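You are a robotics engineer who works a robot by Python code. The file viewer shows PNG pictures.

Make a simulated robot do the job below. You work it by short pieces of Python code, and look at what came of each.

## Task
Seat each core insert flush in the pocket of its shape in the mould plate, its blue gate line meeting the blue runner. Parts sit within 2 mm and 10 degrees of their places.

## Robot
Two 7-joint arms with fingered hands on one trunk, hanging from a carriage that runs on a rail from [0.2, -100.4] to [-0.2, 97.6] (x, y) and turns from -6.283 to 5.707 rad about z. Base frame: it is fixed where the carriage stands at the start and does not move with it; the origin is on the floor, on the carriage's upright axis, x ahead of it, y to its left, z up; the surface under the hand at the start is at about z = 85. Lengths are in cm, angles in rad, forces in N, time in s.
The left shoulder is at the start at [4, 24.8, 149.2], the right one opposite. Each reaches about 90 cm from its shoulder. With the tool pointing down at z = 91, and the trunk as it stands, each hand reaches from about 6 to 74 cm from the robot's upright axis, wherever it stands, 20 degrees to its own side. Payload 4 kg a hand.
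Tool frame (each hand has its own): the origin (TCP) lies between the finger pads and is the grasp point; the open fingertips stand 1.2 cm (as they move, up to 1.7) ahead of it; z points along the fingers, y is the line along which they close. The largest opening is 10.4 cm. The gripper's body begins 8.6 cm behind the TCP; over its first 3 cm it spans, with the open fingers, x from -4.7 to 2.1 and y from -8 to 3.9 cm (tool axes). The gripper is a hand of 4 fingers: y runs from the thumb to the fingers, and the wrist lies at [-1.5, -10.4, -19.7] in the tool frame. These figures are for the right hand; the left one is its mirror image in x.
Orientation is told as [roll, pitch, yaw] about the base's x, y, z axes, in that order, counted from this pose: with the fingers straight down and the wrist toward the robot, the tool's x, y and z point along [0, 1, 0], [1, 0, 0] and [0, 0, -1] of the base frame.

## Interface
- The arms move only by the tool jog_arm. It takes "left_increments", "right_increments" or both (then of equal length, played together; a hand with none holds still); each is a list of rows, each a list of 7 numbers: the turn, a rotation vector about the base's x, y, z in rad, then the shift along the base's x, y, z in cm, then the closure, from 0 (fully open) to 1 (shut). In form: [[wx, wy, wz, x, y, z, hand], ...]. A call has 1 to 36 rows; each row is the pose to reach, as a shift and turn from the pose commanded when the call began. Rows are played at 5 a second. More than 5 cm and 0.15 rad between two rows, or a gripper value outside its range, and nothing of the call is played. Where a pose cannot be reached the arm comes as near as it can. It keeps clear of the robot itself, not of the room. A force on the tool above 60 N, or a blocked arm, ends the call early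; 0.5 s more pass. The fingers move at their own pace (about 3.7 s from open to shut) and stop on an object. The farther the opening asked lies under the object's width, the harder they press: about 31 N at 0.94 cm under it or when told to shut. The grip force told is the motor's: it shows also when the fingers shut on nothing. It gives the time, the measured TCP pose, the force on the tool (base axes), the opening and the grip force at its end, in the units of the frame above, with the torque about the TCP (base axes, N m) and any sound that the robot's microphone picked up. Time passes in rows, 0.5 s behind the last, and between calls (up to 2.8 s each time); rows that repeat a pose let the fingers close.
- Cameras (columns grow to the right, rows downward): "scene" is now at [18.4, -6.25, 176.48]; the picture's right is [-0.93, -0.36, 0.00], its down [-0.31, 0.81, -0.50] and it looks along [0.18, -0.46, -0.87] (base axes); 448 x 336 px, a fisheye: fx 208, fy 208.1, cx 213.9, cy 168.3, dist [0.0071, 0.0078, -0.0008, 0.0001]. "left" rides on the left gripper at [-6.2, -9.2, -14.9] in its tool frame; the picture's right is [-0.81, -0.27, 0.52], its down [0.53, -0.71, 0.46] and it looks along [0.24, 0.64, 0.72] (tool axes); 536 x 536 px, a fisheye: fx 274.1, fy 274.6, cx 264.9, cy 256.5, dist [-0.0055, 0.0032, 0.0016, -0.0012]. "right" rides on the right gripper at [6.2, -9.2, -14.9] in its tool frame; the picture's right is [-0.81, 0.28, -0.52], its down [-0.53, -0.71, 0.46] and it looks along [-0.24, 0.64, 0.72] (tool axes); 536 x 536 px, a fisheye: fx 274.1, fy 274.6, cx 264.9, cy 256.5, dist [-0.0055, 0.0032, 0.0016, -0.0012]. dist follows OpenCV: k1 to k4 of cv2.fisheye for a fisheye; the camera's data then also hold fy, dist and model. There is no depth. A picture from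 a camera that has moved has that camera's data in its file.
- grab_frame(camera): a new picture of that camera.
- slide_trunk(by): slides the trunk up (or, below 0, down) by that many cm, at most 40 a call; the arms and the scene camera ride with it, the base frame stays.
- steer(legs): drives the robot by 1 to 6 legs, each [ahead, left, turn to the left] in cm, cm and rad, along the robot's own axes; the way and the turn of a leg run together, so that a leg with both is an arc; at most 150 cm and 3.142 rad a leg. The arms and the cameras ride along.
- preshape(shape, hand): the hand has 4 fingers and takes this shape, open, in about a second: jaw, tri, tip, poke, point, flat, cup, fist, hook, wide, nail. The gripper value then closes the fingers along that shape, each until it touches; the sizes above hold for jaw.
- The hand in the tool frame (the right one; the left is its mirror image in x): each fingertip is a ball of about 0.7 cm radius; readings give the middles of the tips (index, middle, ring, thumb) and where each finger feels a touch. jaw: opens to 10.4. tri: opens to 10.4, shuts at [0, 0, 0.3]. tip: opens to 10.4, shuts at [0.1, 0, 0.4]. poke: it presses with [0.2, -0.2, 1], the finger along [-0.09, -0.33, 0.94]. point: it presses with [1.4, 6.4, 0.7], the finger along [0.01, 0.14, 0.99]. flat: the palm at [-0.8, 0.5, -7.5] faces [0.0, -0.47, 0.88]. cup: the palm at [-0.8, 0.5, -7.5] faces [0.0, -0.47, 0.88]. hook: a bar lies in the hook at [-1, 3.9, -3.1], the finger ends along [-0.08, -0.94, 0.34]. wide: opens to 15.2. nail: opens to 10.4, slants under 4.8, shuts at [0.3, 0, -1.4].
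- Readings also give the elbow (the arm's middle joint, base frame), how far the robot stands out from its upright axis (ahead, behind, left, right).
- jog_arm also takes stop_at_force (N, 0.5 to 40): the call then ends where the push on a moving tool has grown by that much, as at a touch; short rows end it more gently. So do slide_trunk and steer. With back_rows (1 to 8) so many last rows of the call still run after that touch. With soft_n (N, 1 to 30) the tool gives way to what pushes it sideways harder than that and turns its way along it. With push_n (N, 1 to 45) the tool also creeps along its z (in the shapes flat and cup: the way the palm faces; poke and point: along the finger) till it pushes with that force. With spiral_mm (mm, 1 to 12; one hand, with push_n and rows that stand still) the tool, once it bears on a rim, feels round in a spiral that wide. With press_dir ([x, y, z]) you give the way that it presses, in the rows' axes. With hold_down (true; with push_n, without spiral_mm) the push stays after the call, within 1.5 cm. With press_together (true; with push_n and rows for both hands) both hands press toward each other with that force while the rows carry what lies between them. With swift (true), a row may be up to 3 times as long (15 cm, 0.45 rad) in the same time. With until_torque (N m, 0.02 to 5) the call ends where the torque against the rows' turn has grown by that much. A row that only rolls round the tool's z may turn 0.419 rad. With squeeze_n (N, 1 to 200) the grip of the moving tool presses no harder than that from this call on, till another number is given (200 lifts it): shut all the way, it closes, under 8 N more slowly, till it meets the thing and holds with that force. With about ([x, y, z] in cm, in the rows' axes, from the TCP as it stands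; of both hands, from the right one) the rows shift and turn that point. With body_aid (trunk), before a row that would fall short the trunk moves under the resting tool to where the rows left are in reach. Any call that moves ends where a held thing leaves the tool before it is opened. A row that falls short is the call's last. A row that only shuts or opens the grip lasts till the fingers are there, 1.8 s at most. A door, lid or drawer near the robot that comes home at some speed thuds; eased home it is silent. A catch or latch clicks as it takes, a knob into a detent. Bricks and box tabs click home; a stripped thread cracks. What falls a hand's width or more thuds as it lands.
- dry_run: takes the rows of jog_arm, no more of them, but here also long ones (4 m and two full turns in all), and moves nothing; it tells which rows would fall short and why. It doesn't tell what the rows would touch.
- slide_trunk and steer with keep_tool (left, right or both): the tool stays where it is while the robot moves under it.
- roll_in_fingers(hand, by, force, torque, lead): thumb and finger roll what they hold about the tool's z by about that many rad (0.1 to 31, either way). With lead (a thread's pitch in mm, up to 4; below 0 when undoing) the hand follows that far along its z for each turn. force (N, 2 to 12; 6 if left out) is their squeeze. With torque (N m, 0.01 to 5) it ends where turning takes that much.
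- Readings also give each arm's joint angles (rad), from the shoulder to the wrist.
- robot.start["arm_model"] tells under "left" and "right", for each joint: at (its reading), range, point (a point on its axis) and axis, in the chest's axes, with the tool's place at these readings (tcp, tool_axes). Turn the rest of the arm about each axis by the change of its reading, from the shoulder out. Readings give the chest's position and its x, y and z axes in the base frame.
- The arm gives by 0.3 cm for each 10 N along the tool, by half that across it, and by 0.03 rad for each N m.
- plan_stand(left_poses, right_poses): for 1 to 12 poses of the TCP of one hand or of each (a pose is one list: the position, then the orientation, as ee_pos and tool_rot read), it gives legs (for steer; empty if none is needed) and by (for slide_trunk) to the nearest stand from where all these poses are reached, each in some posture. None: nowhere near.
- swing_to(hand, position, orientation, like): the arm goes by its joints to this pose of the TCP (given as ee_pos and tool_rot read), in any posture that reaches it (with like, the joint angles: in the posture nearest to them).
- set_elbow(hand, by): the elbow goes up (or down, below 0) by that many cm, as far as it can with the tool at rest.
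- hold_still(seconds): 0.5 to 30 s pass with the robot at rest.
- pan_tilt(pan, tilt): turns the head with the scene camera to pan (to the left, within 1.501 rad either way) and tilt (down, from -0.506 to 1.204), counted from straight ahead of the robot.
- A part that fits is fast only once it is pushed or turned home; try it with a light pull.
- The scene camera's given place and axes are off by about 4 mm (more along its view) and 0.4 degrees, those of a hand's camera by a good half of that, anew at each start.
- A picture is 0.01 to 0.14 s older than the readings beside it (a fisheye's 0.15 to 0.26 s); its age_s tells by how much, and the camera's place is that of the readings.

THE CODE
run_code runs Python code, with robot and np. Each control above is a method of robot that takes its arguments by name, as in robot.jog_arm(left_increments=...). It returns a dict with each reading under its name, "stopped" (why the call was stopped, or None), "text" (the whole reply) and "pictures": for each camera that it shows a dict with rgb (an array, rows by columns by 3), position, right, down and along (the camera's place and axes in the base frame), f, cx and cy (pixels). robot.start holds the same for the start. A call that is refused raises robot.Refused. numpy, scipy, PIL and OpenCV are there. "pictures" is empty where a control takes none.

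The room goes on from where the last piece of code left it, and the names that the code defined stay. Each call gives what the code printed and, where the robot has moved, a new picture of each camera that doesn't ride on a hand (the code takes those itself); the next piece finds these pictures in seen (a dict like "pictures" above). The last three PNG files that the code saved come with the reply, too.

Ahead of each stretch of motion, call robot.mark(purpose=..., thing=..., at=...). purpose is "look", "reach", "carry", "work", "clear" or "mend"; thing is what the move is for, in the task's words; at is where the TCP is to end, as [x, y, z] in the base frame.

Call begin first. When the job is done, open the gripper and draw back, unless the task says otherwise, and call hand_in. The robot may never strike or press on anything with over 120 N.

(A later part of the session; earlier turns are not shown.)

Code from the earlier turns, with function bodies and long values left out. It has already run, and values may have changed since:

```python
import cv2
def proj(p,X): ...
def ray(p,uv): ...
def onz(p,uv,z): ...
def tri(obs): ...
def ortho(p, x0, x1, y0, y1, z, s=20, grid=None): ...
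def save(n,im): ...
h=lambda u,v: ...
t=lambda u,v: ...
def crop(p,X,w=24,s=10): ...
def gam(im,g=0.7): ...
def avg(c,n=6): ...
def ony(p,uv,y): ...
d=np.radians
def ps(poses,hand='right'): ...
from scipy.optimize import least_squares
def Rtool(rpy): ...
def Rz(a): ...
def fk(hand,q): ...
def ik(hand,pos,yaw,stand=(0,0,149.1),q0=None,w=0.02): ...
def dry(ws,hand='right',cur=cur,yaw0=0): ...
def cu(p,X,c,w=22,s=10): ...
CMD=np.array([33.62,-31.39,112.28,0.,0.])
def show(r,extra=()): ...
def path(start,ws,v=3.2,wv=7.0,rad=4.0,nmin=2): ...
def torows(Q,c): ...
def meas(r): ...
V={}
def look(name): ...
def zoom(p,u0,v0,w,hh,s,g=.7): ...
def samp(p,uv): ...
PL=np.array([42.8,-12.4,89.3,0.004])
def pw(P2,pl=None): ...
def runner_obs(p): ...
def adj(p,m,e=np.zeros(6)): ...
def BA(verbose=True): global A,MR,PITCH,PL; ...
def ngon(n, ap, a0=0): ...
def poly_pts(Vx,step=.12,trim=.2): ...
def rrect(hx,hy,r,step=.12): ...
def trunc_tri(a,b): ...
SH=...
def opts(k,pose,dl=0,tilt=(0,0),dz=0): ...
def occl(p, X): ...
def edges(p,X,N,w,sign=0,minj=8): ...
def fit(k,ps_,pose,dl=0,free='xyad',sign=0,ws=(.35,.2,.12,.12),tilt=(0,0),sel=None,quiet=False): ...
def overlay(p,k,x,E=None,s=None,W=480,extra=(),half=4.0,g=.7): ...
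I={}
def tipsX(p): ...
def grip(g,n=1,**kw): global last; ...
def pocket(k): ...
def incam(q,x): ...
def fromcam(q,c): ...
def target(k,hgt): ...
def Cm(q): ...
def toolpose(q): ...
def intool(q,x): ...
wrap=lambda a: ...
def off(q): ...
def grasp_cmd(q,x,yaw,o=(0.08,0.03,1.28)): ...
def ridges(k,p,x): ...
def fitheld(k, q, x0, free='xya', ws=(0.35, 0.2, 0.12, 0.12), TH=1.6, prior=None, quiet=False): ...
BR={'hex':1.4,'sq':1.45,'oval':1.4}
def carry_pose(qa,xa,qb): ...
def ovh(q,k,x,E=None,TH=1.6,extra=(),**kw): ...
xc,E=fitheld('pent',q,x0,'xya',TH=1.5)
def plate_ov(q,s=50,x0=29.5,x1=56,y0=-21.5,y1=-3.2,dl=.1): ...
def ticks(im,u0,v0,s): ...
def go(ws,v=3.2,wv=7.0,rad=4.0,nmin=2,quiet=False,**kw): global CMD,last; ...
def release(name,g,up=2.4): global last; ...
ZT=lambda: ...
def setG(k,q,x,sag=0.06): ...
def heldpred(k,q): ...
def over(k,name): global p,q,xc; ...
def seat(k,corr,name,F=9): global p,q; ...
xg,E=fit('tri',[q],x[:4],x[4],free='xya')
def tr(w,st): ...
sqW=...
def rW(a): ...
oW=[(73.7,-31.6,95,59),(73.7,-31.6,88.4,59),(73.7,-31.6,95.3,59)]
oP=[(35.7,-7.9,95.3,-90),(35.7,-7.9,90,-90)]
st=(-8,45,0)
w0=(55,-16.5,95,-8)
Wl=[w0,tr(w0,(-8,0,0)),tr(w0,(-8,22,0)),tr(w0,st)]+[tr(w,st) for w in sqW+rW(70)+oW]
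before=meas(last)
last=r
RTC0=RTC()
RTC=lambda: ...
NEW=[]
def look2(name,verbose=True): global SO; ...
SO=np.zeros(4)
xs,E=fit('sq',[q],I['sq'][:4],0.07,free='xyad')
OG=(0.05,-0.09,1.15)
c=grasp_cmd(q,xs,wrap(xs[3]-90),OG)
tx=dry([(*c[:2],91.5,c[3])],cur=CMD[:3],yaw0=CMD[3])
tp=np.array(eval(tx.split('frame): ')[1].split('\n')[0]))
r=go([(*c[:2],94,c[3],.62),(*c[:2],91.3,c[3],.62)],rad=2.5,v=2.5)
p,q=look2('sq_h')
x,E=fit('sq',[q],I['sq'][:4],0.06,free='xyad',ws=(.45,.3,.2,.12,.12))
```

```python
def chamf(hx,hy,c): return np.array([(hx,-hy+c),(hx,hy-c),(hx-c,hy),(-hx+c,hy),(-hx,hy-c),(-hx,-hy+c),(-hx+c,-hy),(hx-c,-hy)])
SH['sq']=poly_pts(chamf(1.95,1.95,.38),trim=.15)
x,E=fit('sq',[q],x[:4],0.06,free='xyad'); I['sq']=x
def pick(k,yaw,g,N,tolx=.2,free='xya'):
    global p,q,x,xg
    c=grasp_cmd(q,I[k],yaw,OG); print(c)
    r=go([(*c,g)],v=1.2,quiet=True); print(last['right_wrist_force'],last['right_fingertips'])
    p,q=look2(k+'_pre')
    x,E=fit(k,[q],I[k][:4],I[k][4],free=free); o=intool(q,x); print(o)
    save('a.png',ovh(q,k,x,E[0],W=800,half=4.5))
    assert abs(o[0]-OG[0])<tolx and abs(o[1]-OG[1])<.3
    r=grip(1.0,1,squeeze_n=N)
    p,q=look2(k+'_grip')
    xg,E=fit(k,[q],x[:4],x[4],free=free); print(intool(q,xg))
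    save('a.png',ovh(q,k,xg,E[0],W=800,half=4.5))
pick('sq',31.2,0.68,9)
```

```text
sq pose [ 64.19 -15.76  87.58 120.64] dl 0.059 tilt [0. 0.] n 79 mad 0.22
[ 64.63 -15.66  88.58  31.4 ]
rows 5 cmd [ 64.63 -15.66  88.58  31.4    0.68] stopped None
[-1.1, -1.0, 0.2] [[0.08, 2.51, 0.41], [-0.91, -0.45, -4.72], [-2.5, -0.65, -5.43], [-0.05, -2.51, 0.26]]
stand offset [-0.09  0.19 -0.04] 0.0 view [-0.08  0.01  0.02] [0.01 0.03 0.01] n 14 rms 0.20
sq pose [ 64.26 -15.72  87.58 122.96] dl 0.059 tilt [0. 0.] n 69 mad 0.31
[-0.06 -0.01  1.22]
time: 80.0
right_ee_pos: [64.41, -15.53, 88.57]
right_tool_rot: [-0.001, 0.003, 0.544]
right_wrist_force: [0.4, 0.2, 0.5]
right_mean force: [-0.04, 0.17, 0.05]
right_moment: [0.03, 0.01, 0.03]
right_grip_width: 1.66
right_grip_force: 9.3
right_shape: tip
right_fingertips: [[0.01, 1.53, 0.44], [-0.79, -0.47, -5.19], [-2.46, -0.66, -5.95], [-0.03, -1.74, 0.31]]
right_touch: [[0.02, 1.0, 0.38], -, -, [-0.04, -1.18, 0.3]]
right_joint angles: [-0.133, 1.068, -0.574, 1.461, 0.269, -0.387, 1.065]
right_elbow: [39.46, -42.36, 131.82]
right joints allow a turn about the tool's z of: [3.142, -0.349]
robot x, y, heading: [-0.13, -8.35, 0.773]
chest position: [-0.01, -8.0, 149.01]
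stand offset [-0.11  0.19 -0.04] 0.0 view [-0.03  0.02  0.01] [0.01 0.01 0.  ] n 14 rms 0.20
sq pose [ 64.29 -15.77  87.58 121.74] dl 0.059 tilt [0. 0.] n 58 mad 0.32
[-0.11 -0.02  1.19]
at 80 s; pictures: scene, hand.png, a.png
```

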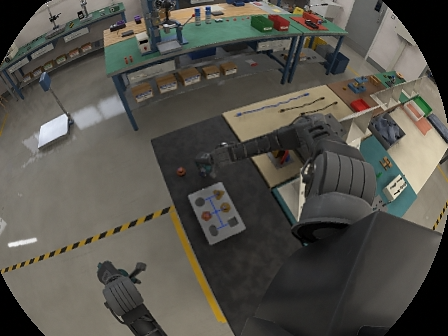

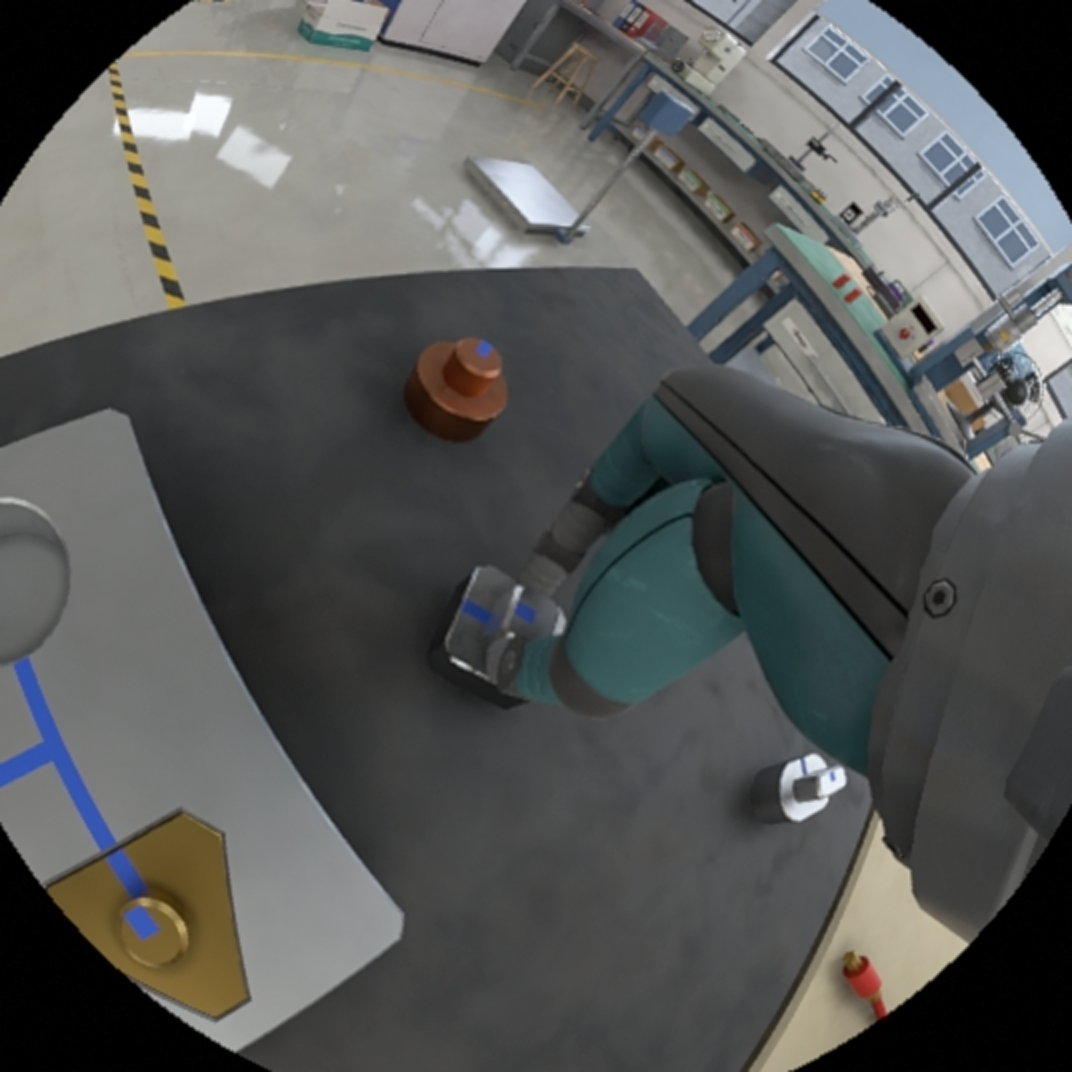

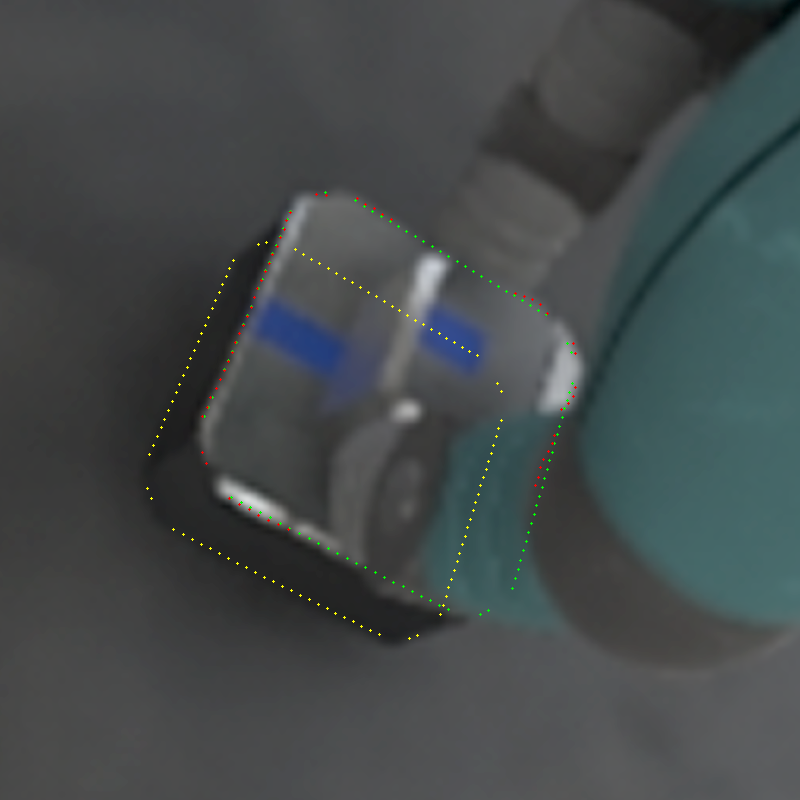

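```python
def over(k,name,free='xya'):
    global p,q,xc
    p,q=look2(name)
    x0=heldpred(k,q); print('pred',x0[:4],'pocket',pocket(k),'tool',toolpose(q)[2],'off',off(q))
    xt,E=fitheld(k,q,x0,free+'pq',TH=1.6)
    xc,E=fitheld(k,q,x0,free,TH=1.6)
    print('correction',pocket(k)-xc[:4])
    save('a.png',ovh(q,k,xc,E,W=900,extra=[opts(k,pocket(k),0.14)[0]],half=4.5))
    save('b.png',plate_ov(q,dl=.14))
def seat(k,corr,name,F=9):
    global p,q
    c=CMD.copy(); c[0]+=corr[0]; c[1]+=corr[1]; c[3]+=corr[2]
    zs=CMD[2]-(xc[2]-PL[2]); print('seat z',zs)
    r=go([(c[0],c[1],CMD[2]-.4,c[3],1),(c[0],c[1],zs-.35,c[3],1)],v=.27,wv=3,rad=.1,stop_at_force=F)
    p,q=look2(name)
    print('pred',heldpred(k,q)[:4],'pocket',pocket(k),'pocket in tool',intool(q,pocket(k)))
    save('a.png',overlay(q,k,np.r_[pocket(k),.14,0,0],W=900,half=4.5))
xg,E=fitheld('sq',q,xg,'xya')
setG('sq',q,xg,0.03)
T=target('sq',2.55); T[:4]+=off(A['st2']); print(T)
robot.mark(purpose='carry',thing='square core insert',at=list(map(float,target('sq',0)[:3])))
r=go([(*CMD[:2],95.3,CMD[3],1),(*T[:2],95.3,T[3],1),T],v=2.3,wv=7,rad=2.2)
over('sq','sq_over')
```

```text
sq held [ 64.23 -15.8   87.58 121.01] dl 0.059 tilt [0. 0.] n 42 16 mad 0.23
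G (array([-0.11, -0.09,  1.22]), np.float64(89.80853487635801), np.float64(0.059472353059140594))
[ 36.   -17.02  92.86   0.42   1.  ]
time: 84.3
right_ee_pos: [36.05, -17.09, 92.88]
right_tool_rot: [0.002, -0.002, 0.009]
right_wrist_force: [0.3, 0.7, -2.8]
right_moment: [0.0, 0.0, 0.04]
right_grip_width: 1.61
right_grip_force: 9.3
right_fingertips: [[0.01, 1.53, 0.44], [-0.76, -0.26, -5.87], [-2.52, -0.39, -6.6], [-0.03, -1.74, 0.31]]
right_touch: [[0.02, 1.01, 0.38], -, -, [-0.06, -1.18, 0.26]]
right_joint angles: [-0.768, 0.812, -0.463, 2.168, -0.52, -1.229, 1.859]
right_elbow: [25.77, -49.15, 130.6]
chest position: [-0.01, -7.99, 148.97]
rows 19 cmd [ 36.   -17.02  92.86   0.42   1.  ] stopped None
stand offset [-0.11  0.18  0.  ] -0.01 view [-0.04 -0.08  0.06] [-0.04 -0.03 -0.05] n 84 rms 0.22
pred [ 35.68 -17.28  91.71  90.32] pocket [ 35.66 -17.11  89.15  90.24] tool [ 0.09 -0.07  0.52] off [ 0.23  0.15 -0.07 -0.09]
sq held [ 35.7  -17.31  91.71  91.05] dl 0.059 tilt [4.89 4.  ] n 37 42 mad 0.21
sq held [ 35.66 -17.29  91.71  88.8 ] dl 0.059 tilt [0. 0.] n 29 19 mad 0.14
correction [-0.    0.18 -2.55  1.44]
at 84 s; pictures: scene, hand.png, a.png, b.png
```

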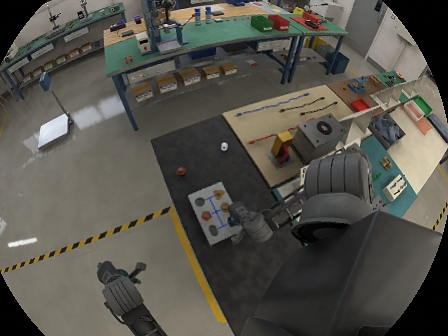

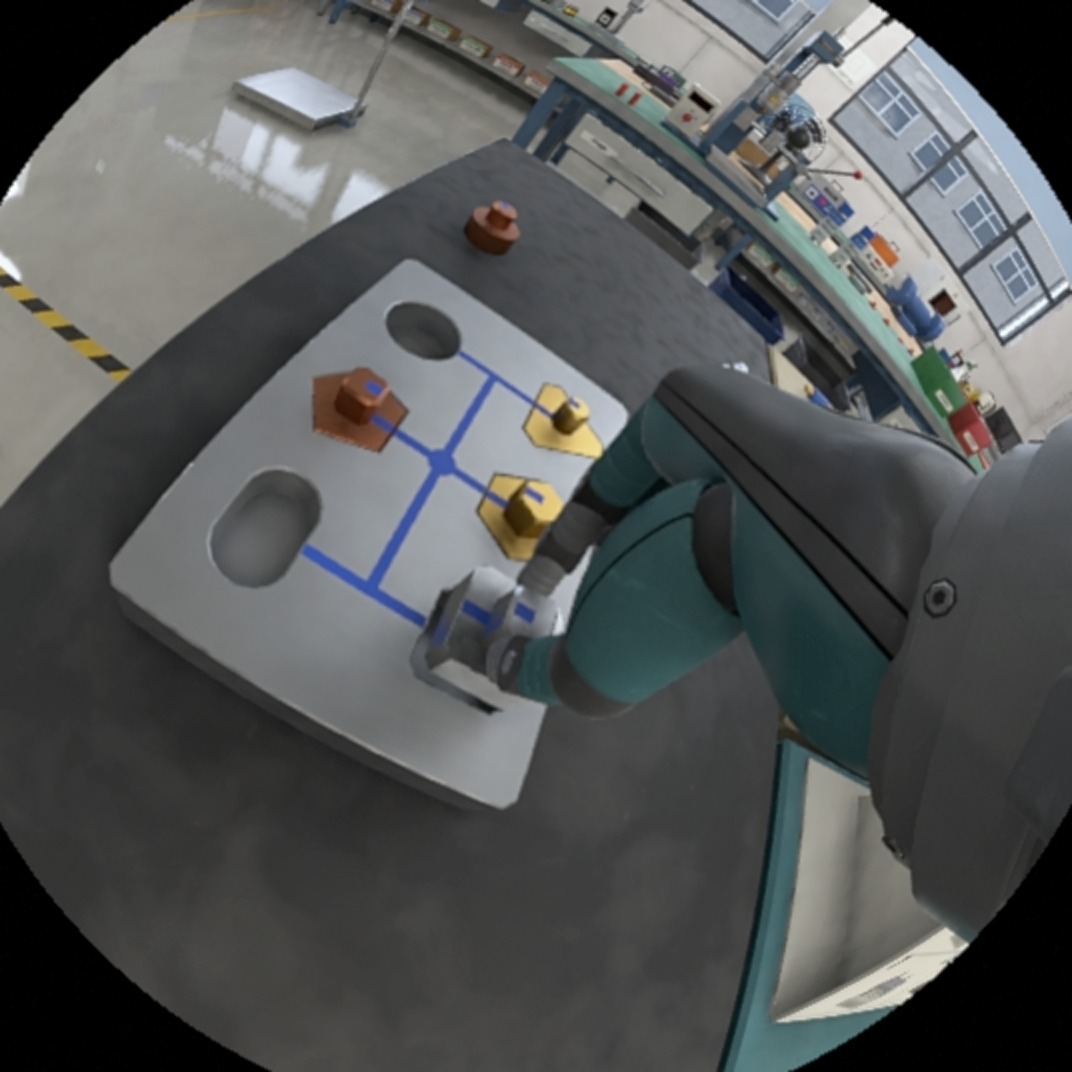

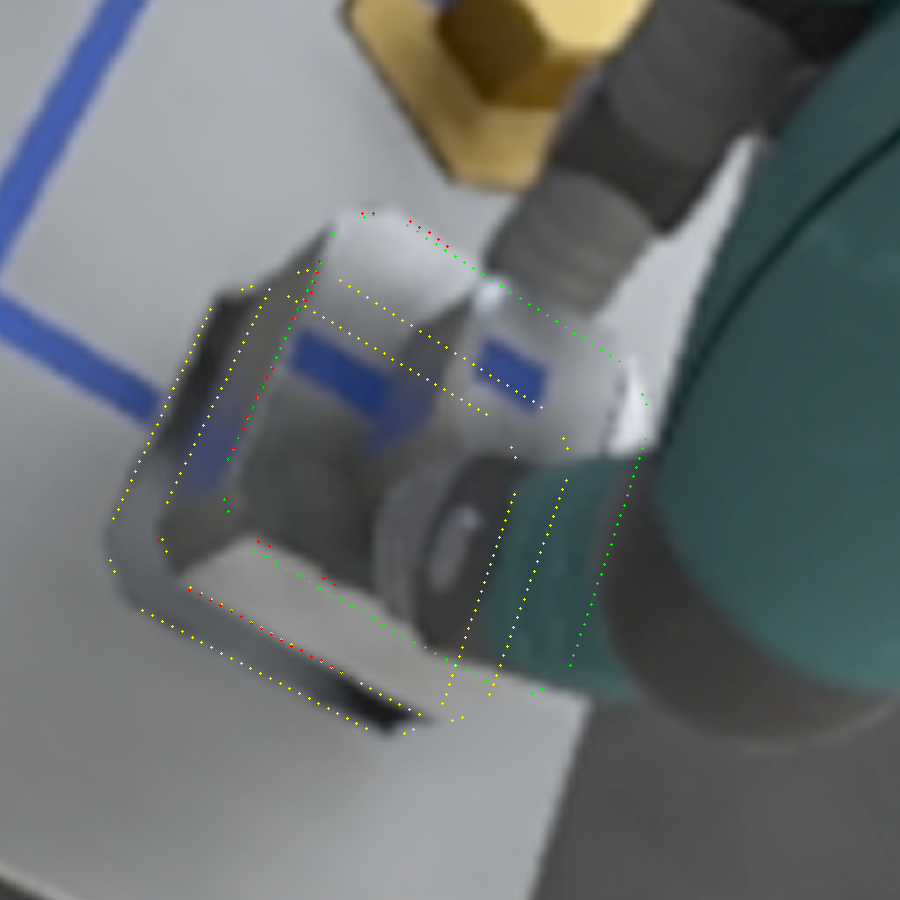

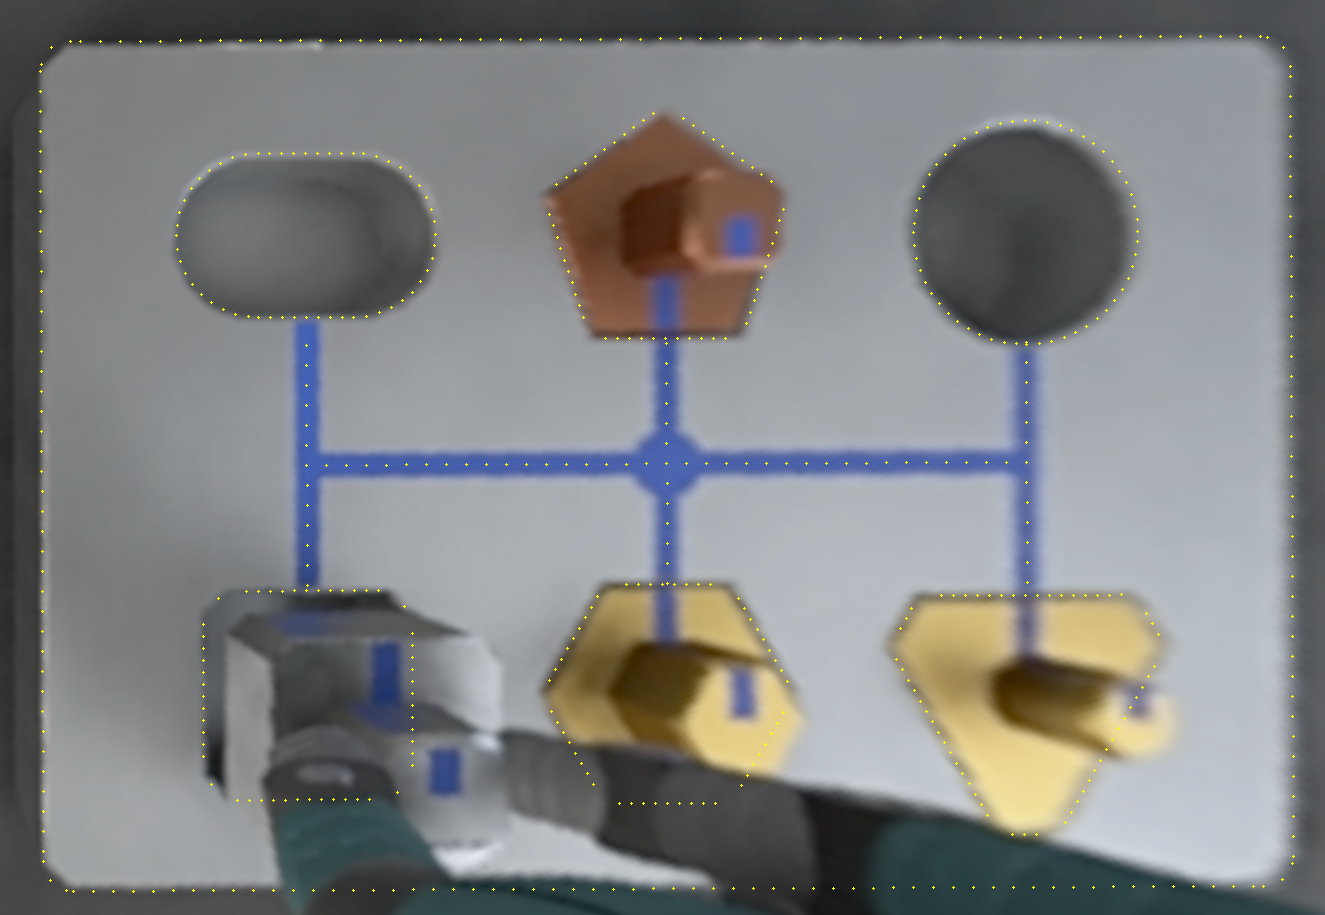

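```python
seat('sq',(-.01,.15,0.5),'sq_in',F=9)
```

```text
seat z 90.30350357714032
time: 87.4
right_ee_pos: [35.94, -16.86, 90.08]
right_tool_rot: [0.007, -0.002, 0.016]
right_wrist_force: [-1.2, 1.2, 1.2]
right_moment: [-0.01, 0.0, 0.04]
right_grip_width: 1.6
right_grip_force: 9.1
right_fingertips: [[0.01, 1.53, 0.44], [-0.76, -0.26, -5.87], [-2.52, -0.39, -6.6], [-0.03, -1.74, 0.31]]
right_touch: [[-0.03, 1.01, 0.32], -, -, [0.01, -1.17, 0.33]]
right_joint angles: [-0.719, 0.771, -0.503, 2.072, -0.55, -1.178, 1.876]
right_elbow: [25.22, -48.18, 128.9]
chest position: [0.0, -8.0, 149.02]
rows 14 cmd [ 35.99 -16.87  89.95   0.92   1.  ] stopped None
stand offset [-0.1   0.13 -0.01] 0.01 view [ 0.08 -0.16 -0.05] [-0.05  0.06 -0.02] n 83 rms 0.25
pred [ 35.65 -17.05  88.98  90.81] pocket [ 35.66 -17.11  89.15  90.24] pocket in tool [-0.16 -0.08  1.05]
at 87 s; pictures: scene, hand.png, a.png
```

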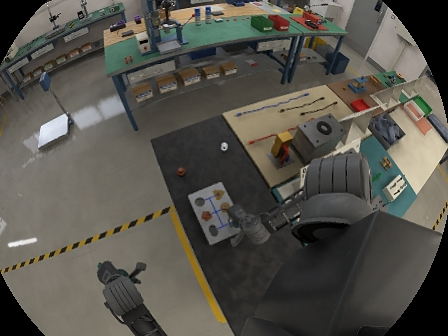

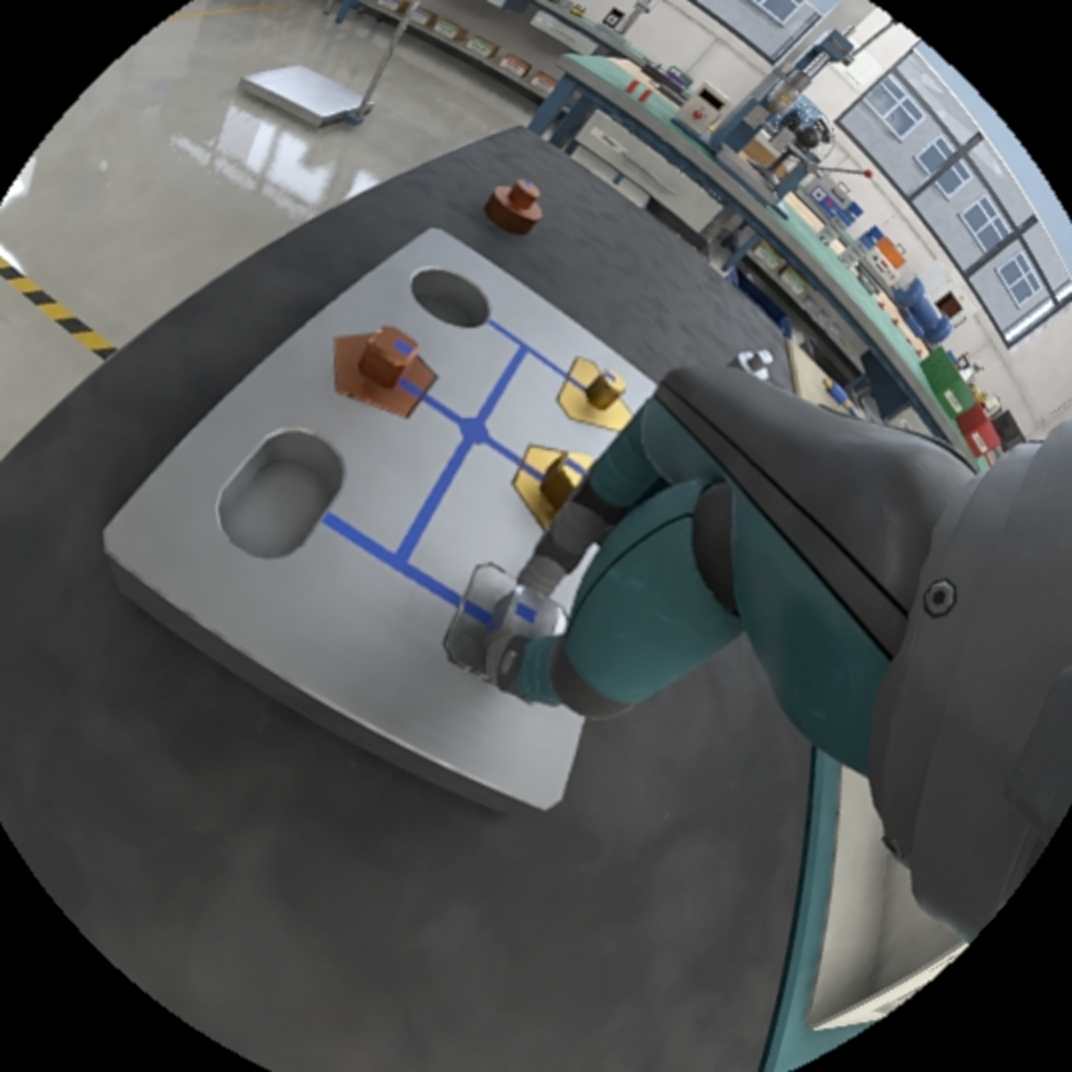

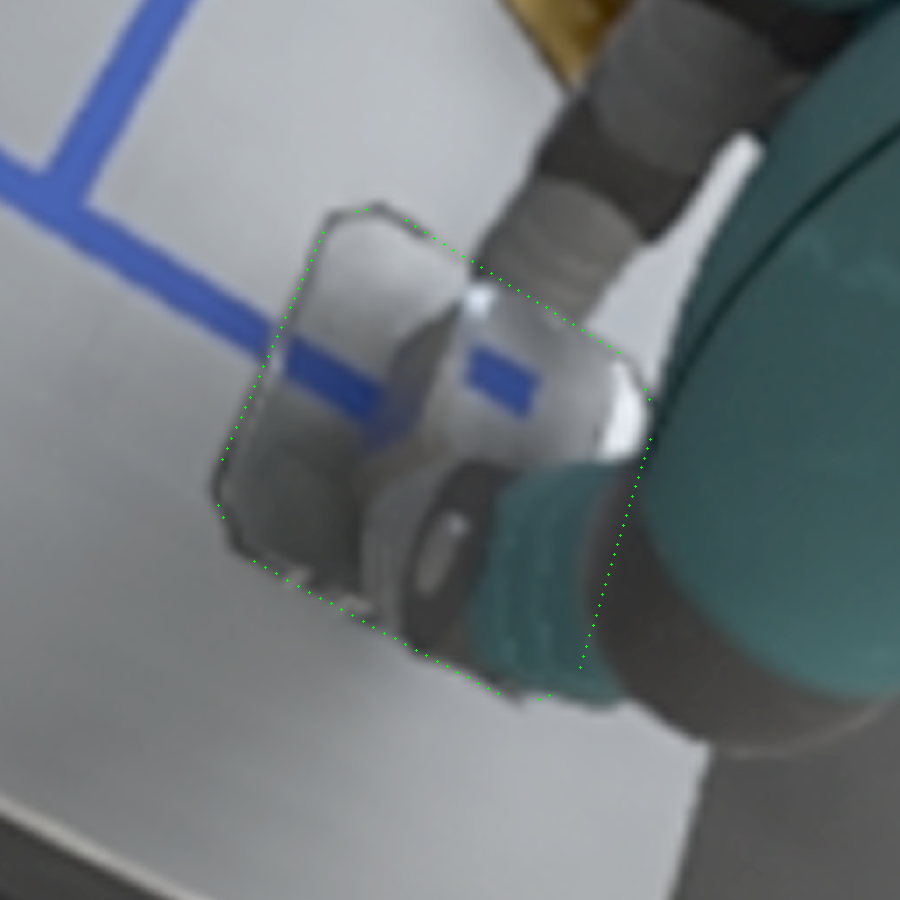

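```python
def blue_dir(q,c,z,R=1.3,s=80):
    im=ortho(q,c[0]-R,c[0]+R+1e-3,c[1]-R,c[1]+R+1e-3,z,s).astype(float)
    b=im[...,2]-im[...,0]; lo=np.median(b); w=np.clip((b-lo)/(b.max()-lo)-.35,0,.3)
    n,lab=cv2.connectedComponents((w>0).astype(np.uint8)); yy,xx=np.mgrid[:b.shape[0],:b.shape[1]]
    X=(xx+.5)/s-R; Y=R-(yy+.5)/s
    j=min(range(1,n),key=lambda j:np.hypot(X,Y)[lab==j].mean()); w=w*(lab==j)
    m=np.array([(w*X).sum(),(w*Y).sum()])/w.sum(); C=np.cov(np.stack([X.ravel(),Y.ravel()]),aweights=w.ravel()); ev,U=np.linalg.eigh(C); u=U[:,1]*np.sign(U[:,1]@m)
    return np.r_[np.degrees(np.arctan2(u[1],u[0])),np.degrees(np.arctan2(m[1],m[0])),np.linalg.norm(m),np.sqrt(12*ev)]
for n in ('st2','sq_h','sq_pre','tri_over'):
    xr,E=fit('round',[A[n]],I['round'][:4],0.09,free='xyd'); print(n,blue_dir(A[n],xr,xr[2]+1.6))
xr,E=fit('round',[A['sq_h'],A['st2']],I['round'][:4],0.09,free='xyd'); I['round']=xr
xo,E=fit('oval',[A['sq_h'],A['sq_pre']],I['oval'][:4],0.09,free='xyad')
for a in (55,65,75,85):
    print(a,dry([(*CMD[:2],95,CMD[3])]+rW(a)+oW+oP,cur=CMD[:3],yaw0=CMD[3]).split('\n')[0][:220])
```

```text
round pose [69.27 -5.66 87.58 27.  ] dl 0.106 tilt [0. 0.] n 94 mad 0.16
st2 [28.31 29.2   0.66  0.52  1.12]
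round pose [69.34 -5.68 87.58 27.  ] dl 0.129 tilt [0. 0.] n 91 mad 0.16
sq_h [32.25 33.34  0.6   0.48  1.03]
round pose [69.32 -5.68 87.58 27.  ] dl 0.113 tilt [0. 0.] n 94 mad 0.18
sq_pre [33.42 34.83  0.62  0.47  1.03]
round pose [69.23 -5.68 87.58 27.  ] dl 0.103 tilt [0. 0.] n 98 mad 0.14
tri_over [26.42 29.19  0.66  0.5   1.12]
round pose [69.31 -5.67 87.58 27.  ] dl 0.119 tilt [0. 0.] n 187 mad 0.21
oval pose [ 73.74 -31.62  87.58  59.03] dl 0.099 tilt [0. 0.] n 208 mad 0.19
55 right hand would fall short: row 11 (row 11: the arm would meet the robot's body; short by 0.4 cm and 0.017 rad; another posture of the arm reaches the last pose; with body_aid the robot looks for a place from which the 
65 right hand would fall short: row 11 (row 11: the arm would meet the robot's body; short by 0.5 cm and 0.035 rad; another posture of the arm reaches the last pose; with body_aid the robot looks for a place from which the 
75 right hand would fall short: row 11 (row 11: the arm would meet the robot's body; short by 0.5 cm and 0.035 rad; another posture of the arm reaches the last pose; with body_aid the robot looks for a place from which the 
85 right hand would fall short: row 11 (row 11: the arm would meet the robot's body; short by 0.5 cm and 0.035 rad; another posture of the arm reaches the last pose; with body_aid the robot looks for a place from which the
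at 87 s; pictures: scene
```

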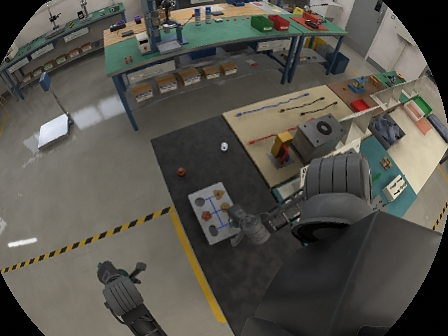

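```python
I['round'][3]=33
release('square core insert',0.64)
robot.mark(purpose='reach',thing='round core insert',at=[69.3,-5.67,88.7])
OG=(0.02,-0.09,1.15)
c=grasp_cmd(A['sq_h'],I['round'],72,OG); print(c)
r=go([(*CMD[:2],94.7,CMD[3],.62),(*c[:2],94.7,c[3],.62),(*c[:2],91.3,c[3],.62)],rad=2.3,v=3)
p,q=look2('round_h')
x,E=fit('round',[q],I['round'][:4],0.1,free='xyd',ws=(.45,.3,.2,.12,.12)); print(intool(q,x),off(q),toolpose(q)[2]); print(blue_dir(q,x,x[2]+1.6))
def gateX(x,r0,r1,dz): return opts(poly_pts(np.array([(r0,-.25),(r1,-.25),(r1,.25),(r0,.25)]),.1,0),x[:4],0,x[5:7],dz)[0]
save('a.png',overlay(q,'round',x,E[0],W=800,extra=[tipsX(p),opts(rrect(1.1,1.1,1.1),x[:4],dz=1.5)[0],gateX(x,0,.98,1.6),gateX(x,1.1,2.1,0)],half=4.5))
```

```text
released 3.62 None [[-0.08, 2.69, 0.41], [-0.88, -0.47, -4.69], [-2.55, -0.71, -5.66], [0.02, -2.67, 0.3]] None
[69.68 -5.49 88.54 72.18]
time: 93.2
right_ee_pos: [69.4, -5.44, 91.23]
right_tool_rot: [0.002, 0.001, 1.258]
right_wrist_force: [0.0, -0.1, 0.3]
right_moment: [-0.02, -0.01, 0.03]
right_grip_width: 3.67
right_grip_force: 0.1
right_fingertips: [[-0.08, 2.69, 0.41], [-0.88, -0.47, -4.69], [-2.48, -0.69, -5.5], [0.02, -2.67, 0.3]]
right_joint angles: [0.485, 0.983, -1.019, 1.068, 1.929, -0.461, -0.995]
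right_elbow: [45.62, -33.65, 131.85]
chest position: [0.0, -8.0, 149.02]
rows 17 cmd [69.68 -5.49 91.3  72.18  0.62] stopped None
stand offset [-0.1   0.13 -0.01] 0.01 view [0. 0. 0.] [0. 0. 0.] n 0 rms 0.25
round pose [69.52 -5.62 87.58 33.  ] dl 0.097 tilt [0. 0.] n 65 mad 0.15
[-0.09 -0.07  3.84] [ 0.22  0.02 -0.13  0.08] [ 0.12  0.1  72.1 ]
[31.84 35.76  0.58  0.52  1.07]
at 93 s; pictures: scene, hand.png, a.png
```

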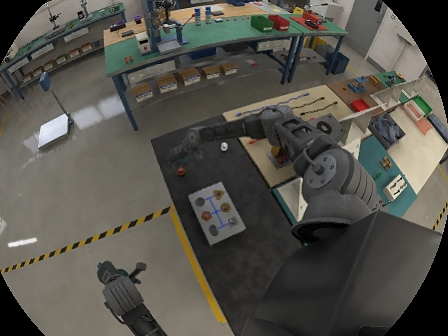

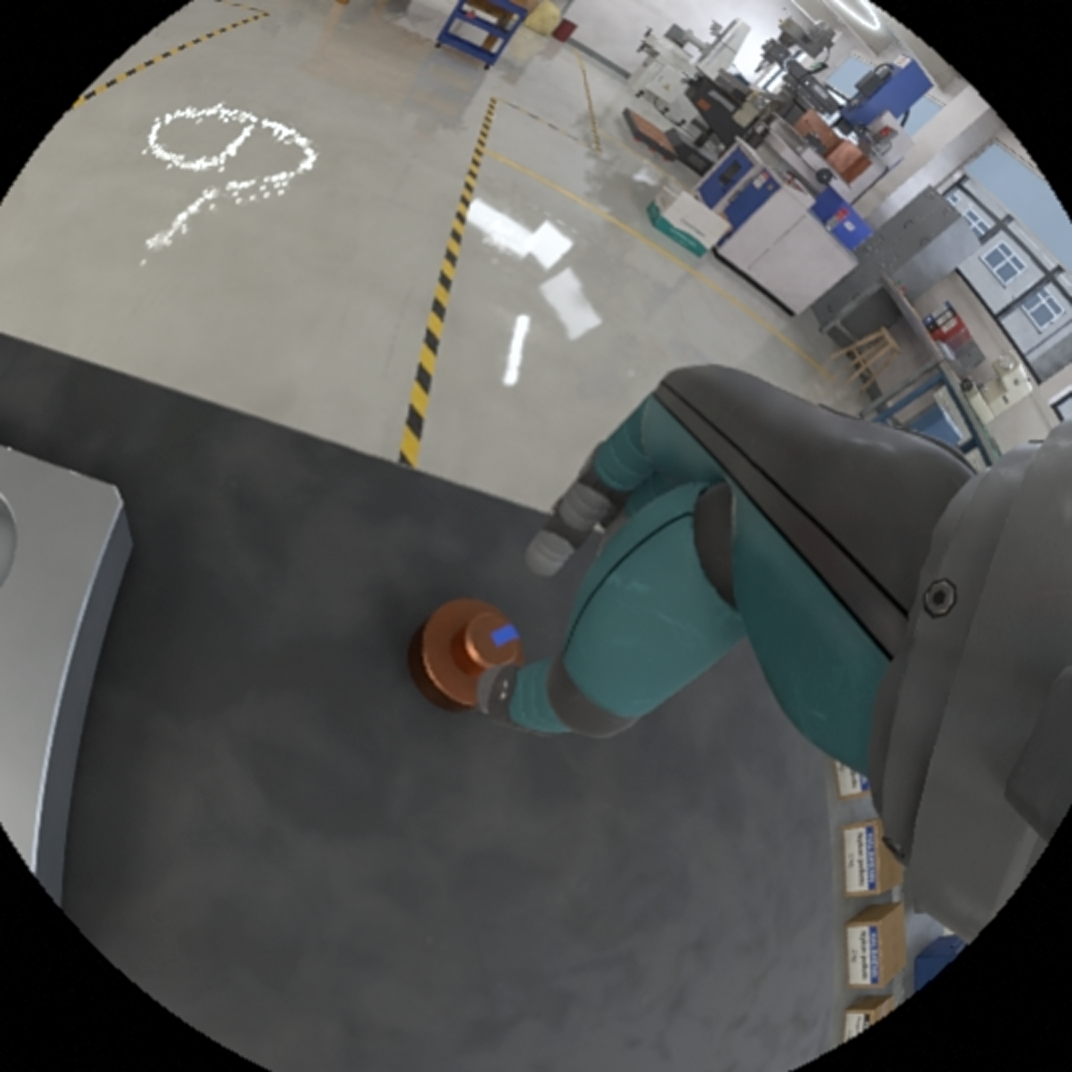

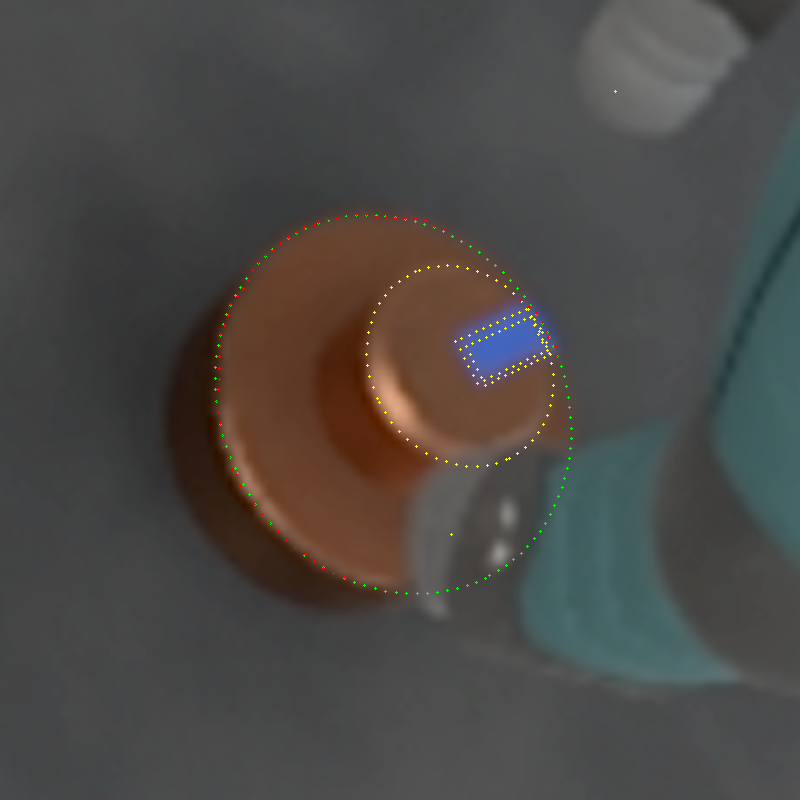

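```python
x[3]=34; I['round']=x; BR['round']=1.25
pick('round',72,0.68,7,tolx=.15,free='xy')
print(blue_dir(A['round_pre'],x,x[2]+1.6),blue_dir(q,xg,xg[2]+1.6))
save('a.png',overlay(q,'round',xg,None,W=800,extra=[opts(rrect(1.1,1.1,1.1),xg[:4],dz=1.5)[0],gateX(xg,0,.98,1.6)],half=4.5))
```

```text
[69.79 -5.52 88.61 72.08]
rows 5 cmd [69.79 -5.52 88.61 72.08  0.68] stopped None
[0.2, 0.3, -0.2] [[0.05, 2.34, 0.42], [-0.88, -0.47, -4.69], [-2.48, -0.69, -5.5], [0.0, -2.53, 0.3]]
stand offset [-0.1   0.13 -0.01] 0.01 view [0. 0. 0.] [0. 0. 0.] n 0 rms 0.25
round pose [69.69 -5.67 87.58 34.  ] dl 0.097 tilt [0. 0.] n 56 mad 0.37
[0.06 0.06 1.31]
time: 96.0
right_ee_pos: [69.59, -5.56, 88.6]
right_tool_rot: [0.002, 0.003, 1.258]
right_wrist_force: [0.1, -0.4, -0.2]
right_mean force: [-0.09, 0.27, 0.41]
right_moment: [0.02, 0.0, 0.05]
right_grip_width: 1.4
right_grip_force: 6.3
right_shape: tip
right_fingertips: [[-0.01, 1.35, 0.33], [-0.86, -0.28, -5.08], [-2.47, -0.73, -5.89], [-0.03, -1.8, 0.31]]
right_touch: [[-0.04, 0.96, 0.51], -, -, [0.11, -1.23, 0.35]]
right_joint angles: [0.464, 0.892, -0.965, 0.935, 1.97, -0.483, -1.122]
right_elbow: [44.81, -31.78, 129.82]
right joints allow a turn about the tool's z of: [0.175, -0.524]
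robot x, y, heading: [-0.13, -8.35, 0.773]
chest position: [-0.01, -8.0, 149.02]
stand offset [-0.1   0.13 -0.01] 0.01 view [0. 0. 0.] [0. 0. 0.] n 0 rms 0.25
round pose [69.58 -5.75 87.58 34.  ] dl 0.097 tilt [0. 0.] n 54 mad 0.30
[ 0.1  -0.06  1.28]
[34.9  32.11  0.57  0.5   0.98] [34.52 29.82  0.59  0.5   0.94]
at 96 s; pictures: scene, hand.png, a.png
```

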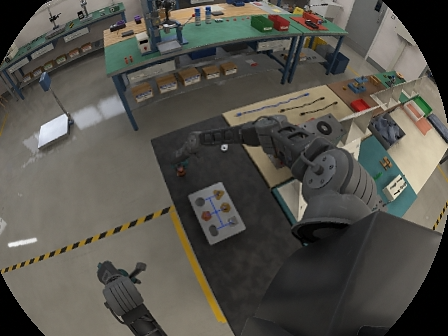

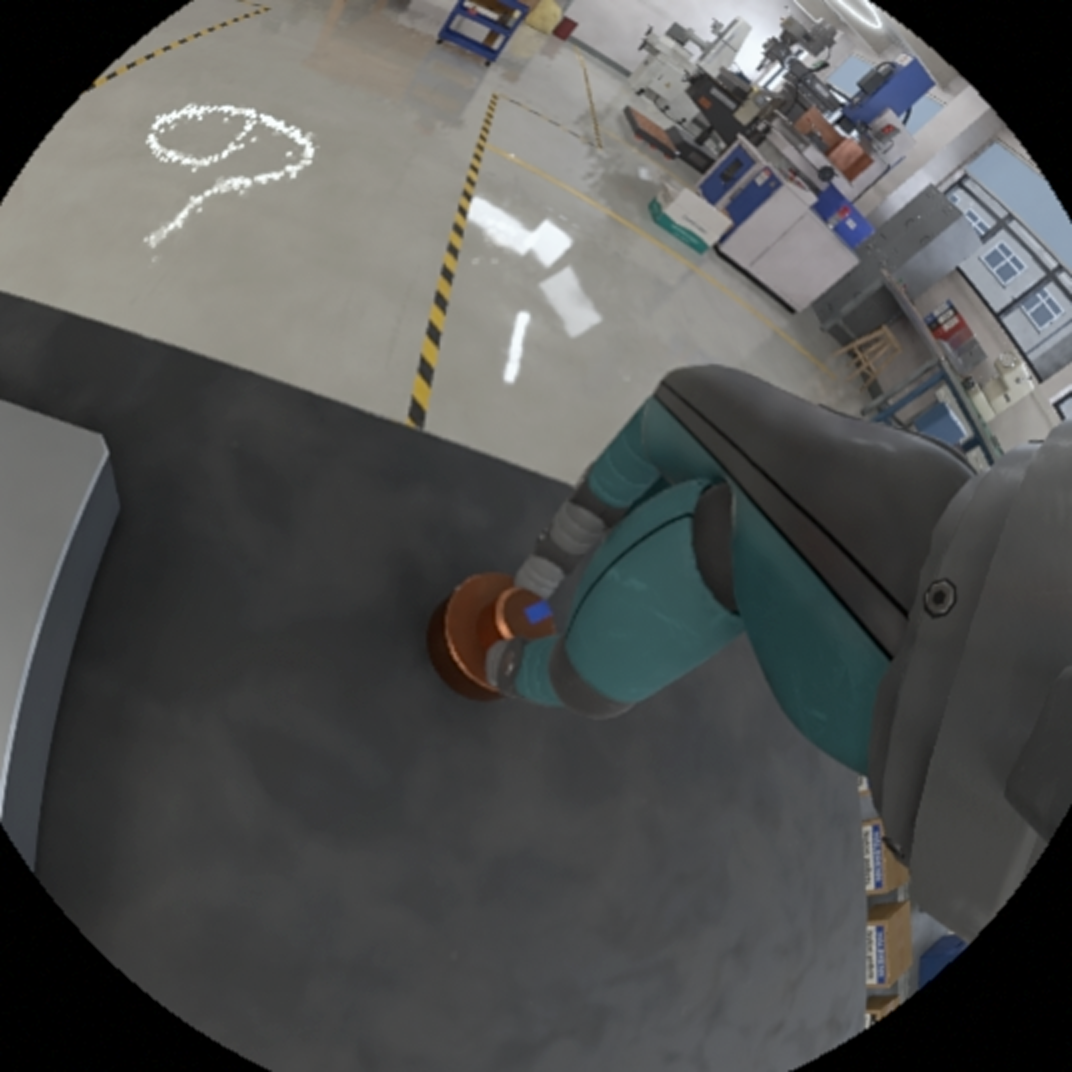

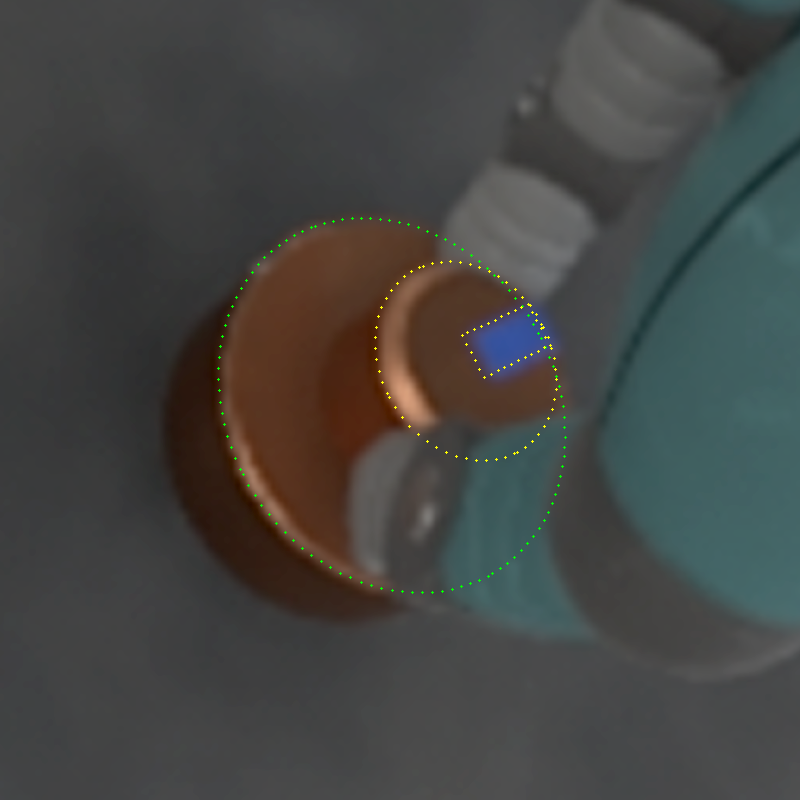

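```python
xg2,E=fitheld('round',q,np.r_[xg[:2],xg[2]+.13,xg[3:]],'xy')
setG('round',q,xg2,0.02)
T=target('round',2.55); T[:4]+=off(A['sq_over']); print(T)
robot.mark(purpose='carry',thing='round core insert',at=list(map(float,target('round',0)[:3])))
r=go([(*CMD[:2],94.5,CMD[3]-3,1),(*T[:2],94.5,T[3],1),T],v=1.5,wv=6,rad=2.0)
over('round','round_over',free='xy')
print(blue_dir(q,xc,xc[2]+1.6))
```

```text
round held [69.51 -5.83 87.71 34.  ] dl 0.097 tilt [0. 0.] n 48 28 mad 0.27
G (array([ 0.14, -0.15,  1.17]), np.float64(-38.17829012775297), np.float64(0.09749162339833103))
[ 50.23  -7.9   92.81 -51.69   1.  ]
time: 101.7
right_ee_pos: [50.15, -7.98, 92.89]
right_tool_rot: [0.002, 0.002, -0.903]
right_wrist_force: [0.0, -1.2, -2.7]
right_moment: [-0.01, 0.0, 0.01]
right_grip_width: 1.5
right_grip_force: 6.9
right_fingertips: [[0.06, 1.38, 0.45], [-0.91, -0.18, -5.81], [-2.48, -0.4, -6.56], [0.06, -1.84, 0.26]]
right_touch: [[0.1, 1.03, 0.32], -, -, [0.1, -1.22, 0.32]]
right_joint angles: [-0.019, 0.595, -0.562, 1.745, -0.016, -1.808, 2.227]
right_elbow: [33.36, -33.52, 121.2]
chest position: [-0.02, -8.0, 149.01]
rows 27 cmd [ 50.23  -7.9   92.81 -51.69   1.  ] stopped None
stand offset [-0.08  0.1   0.01] 0.02 view [ 0.05 -0.26  0.03] [-0.08 -0.03  0.04] n 55 rms 0.31
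pred [ 49.97  -7.81  91.95 -89.87] pocket [ 50.02  -7.85  89.15 -89.76] tool [  0.07   0.12 -51.69] off [ 0.28  0.12 -0.31  0.01]
round held [ 49.96  -7.77  91.95 -89.87] dl 0.097 tilt [ 1.82 -1.17] n 43 27 mad 0.14
round held [ 49.96  -7.78  91.95 -89.87] dl 0.097 tilt [0. 0.] n 44 24 mad 0.30
correction [ 0.06 -0.07 -2.8   0.12]
[-138.11 -105.92    0.9     0.74    1.46]
at 102 s; pictures: scene, hand.png, a.png, b.png
```

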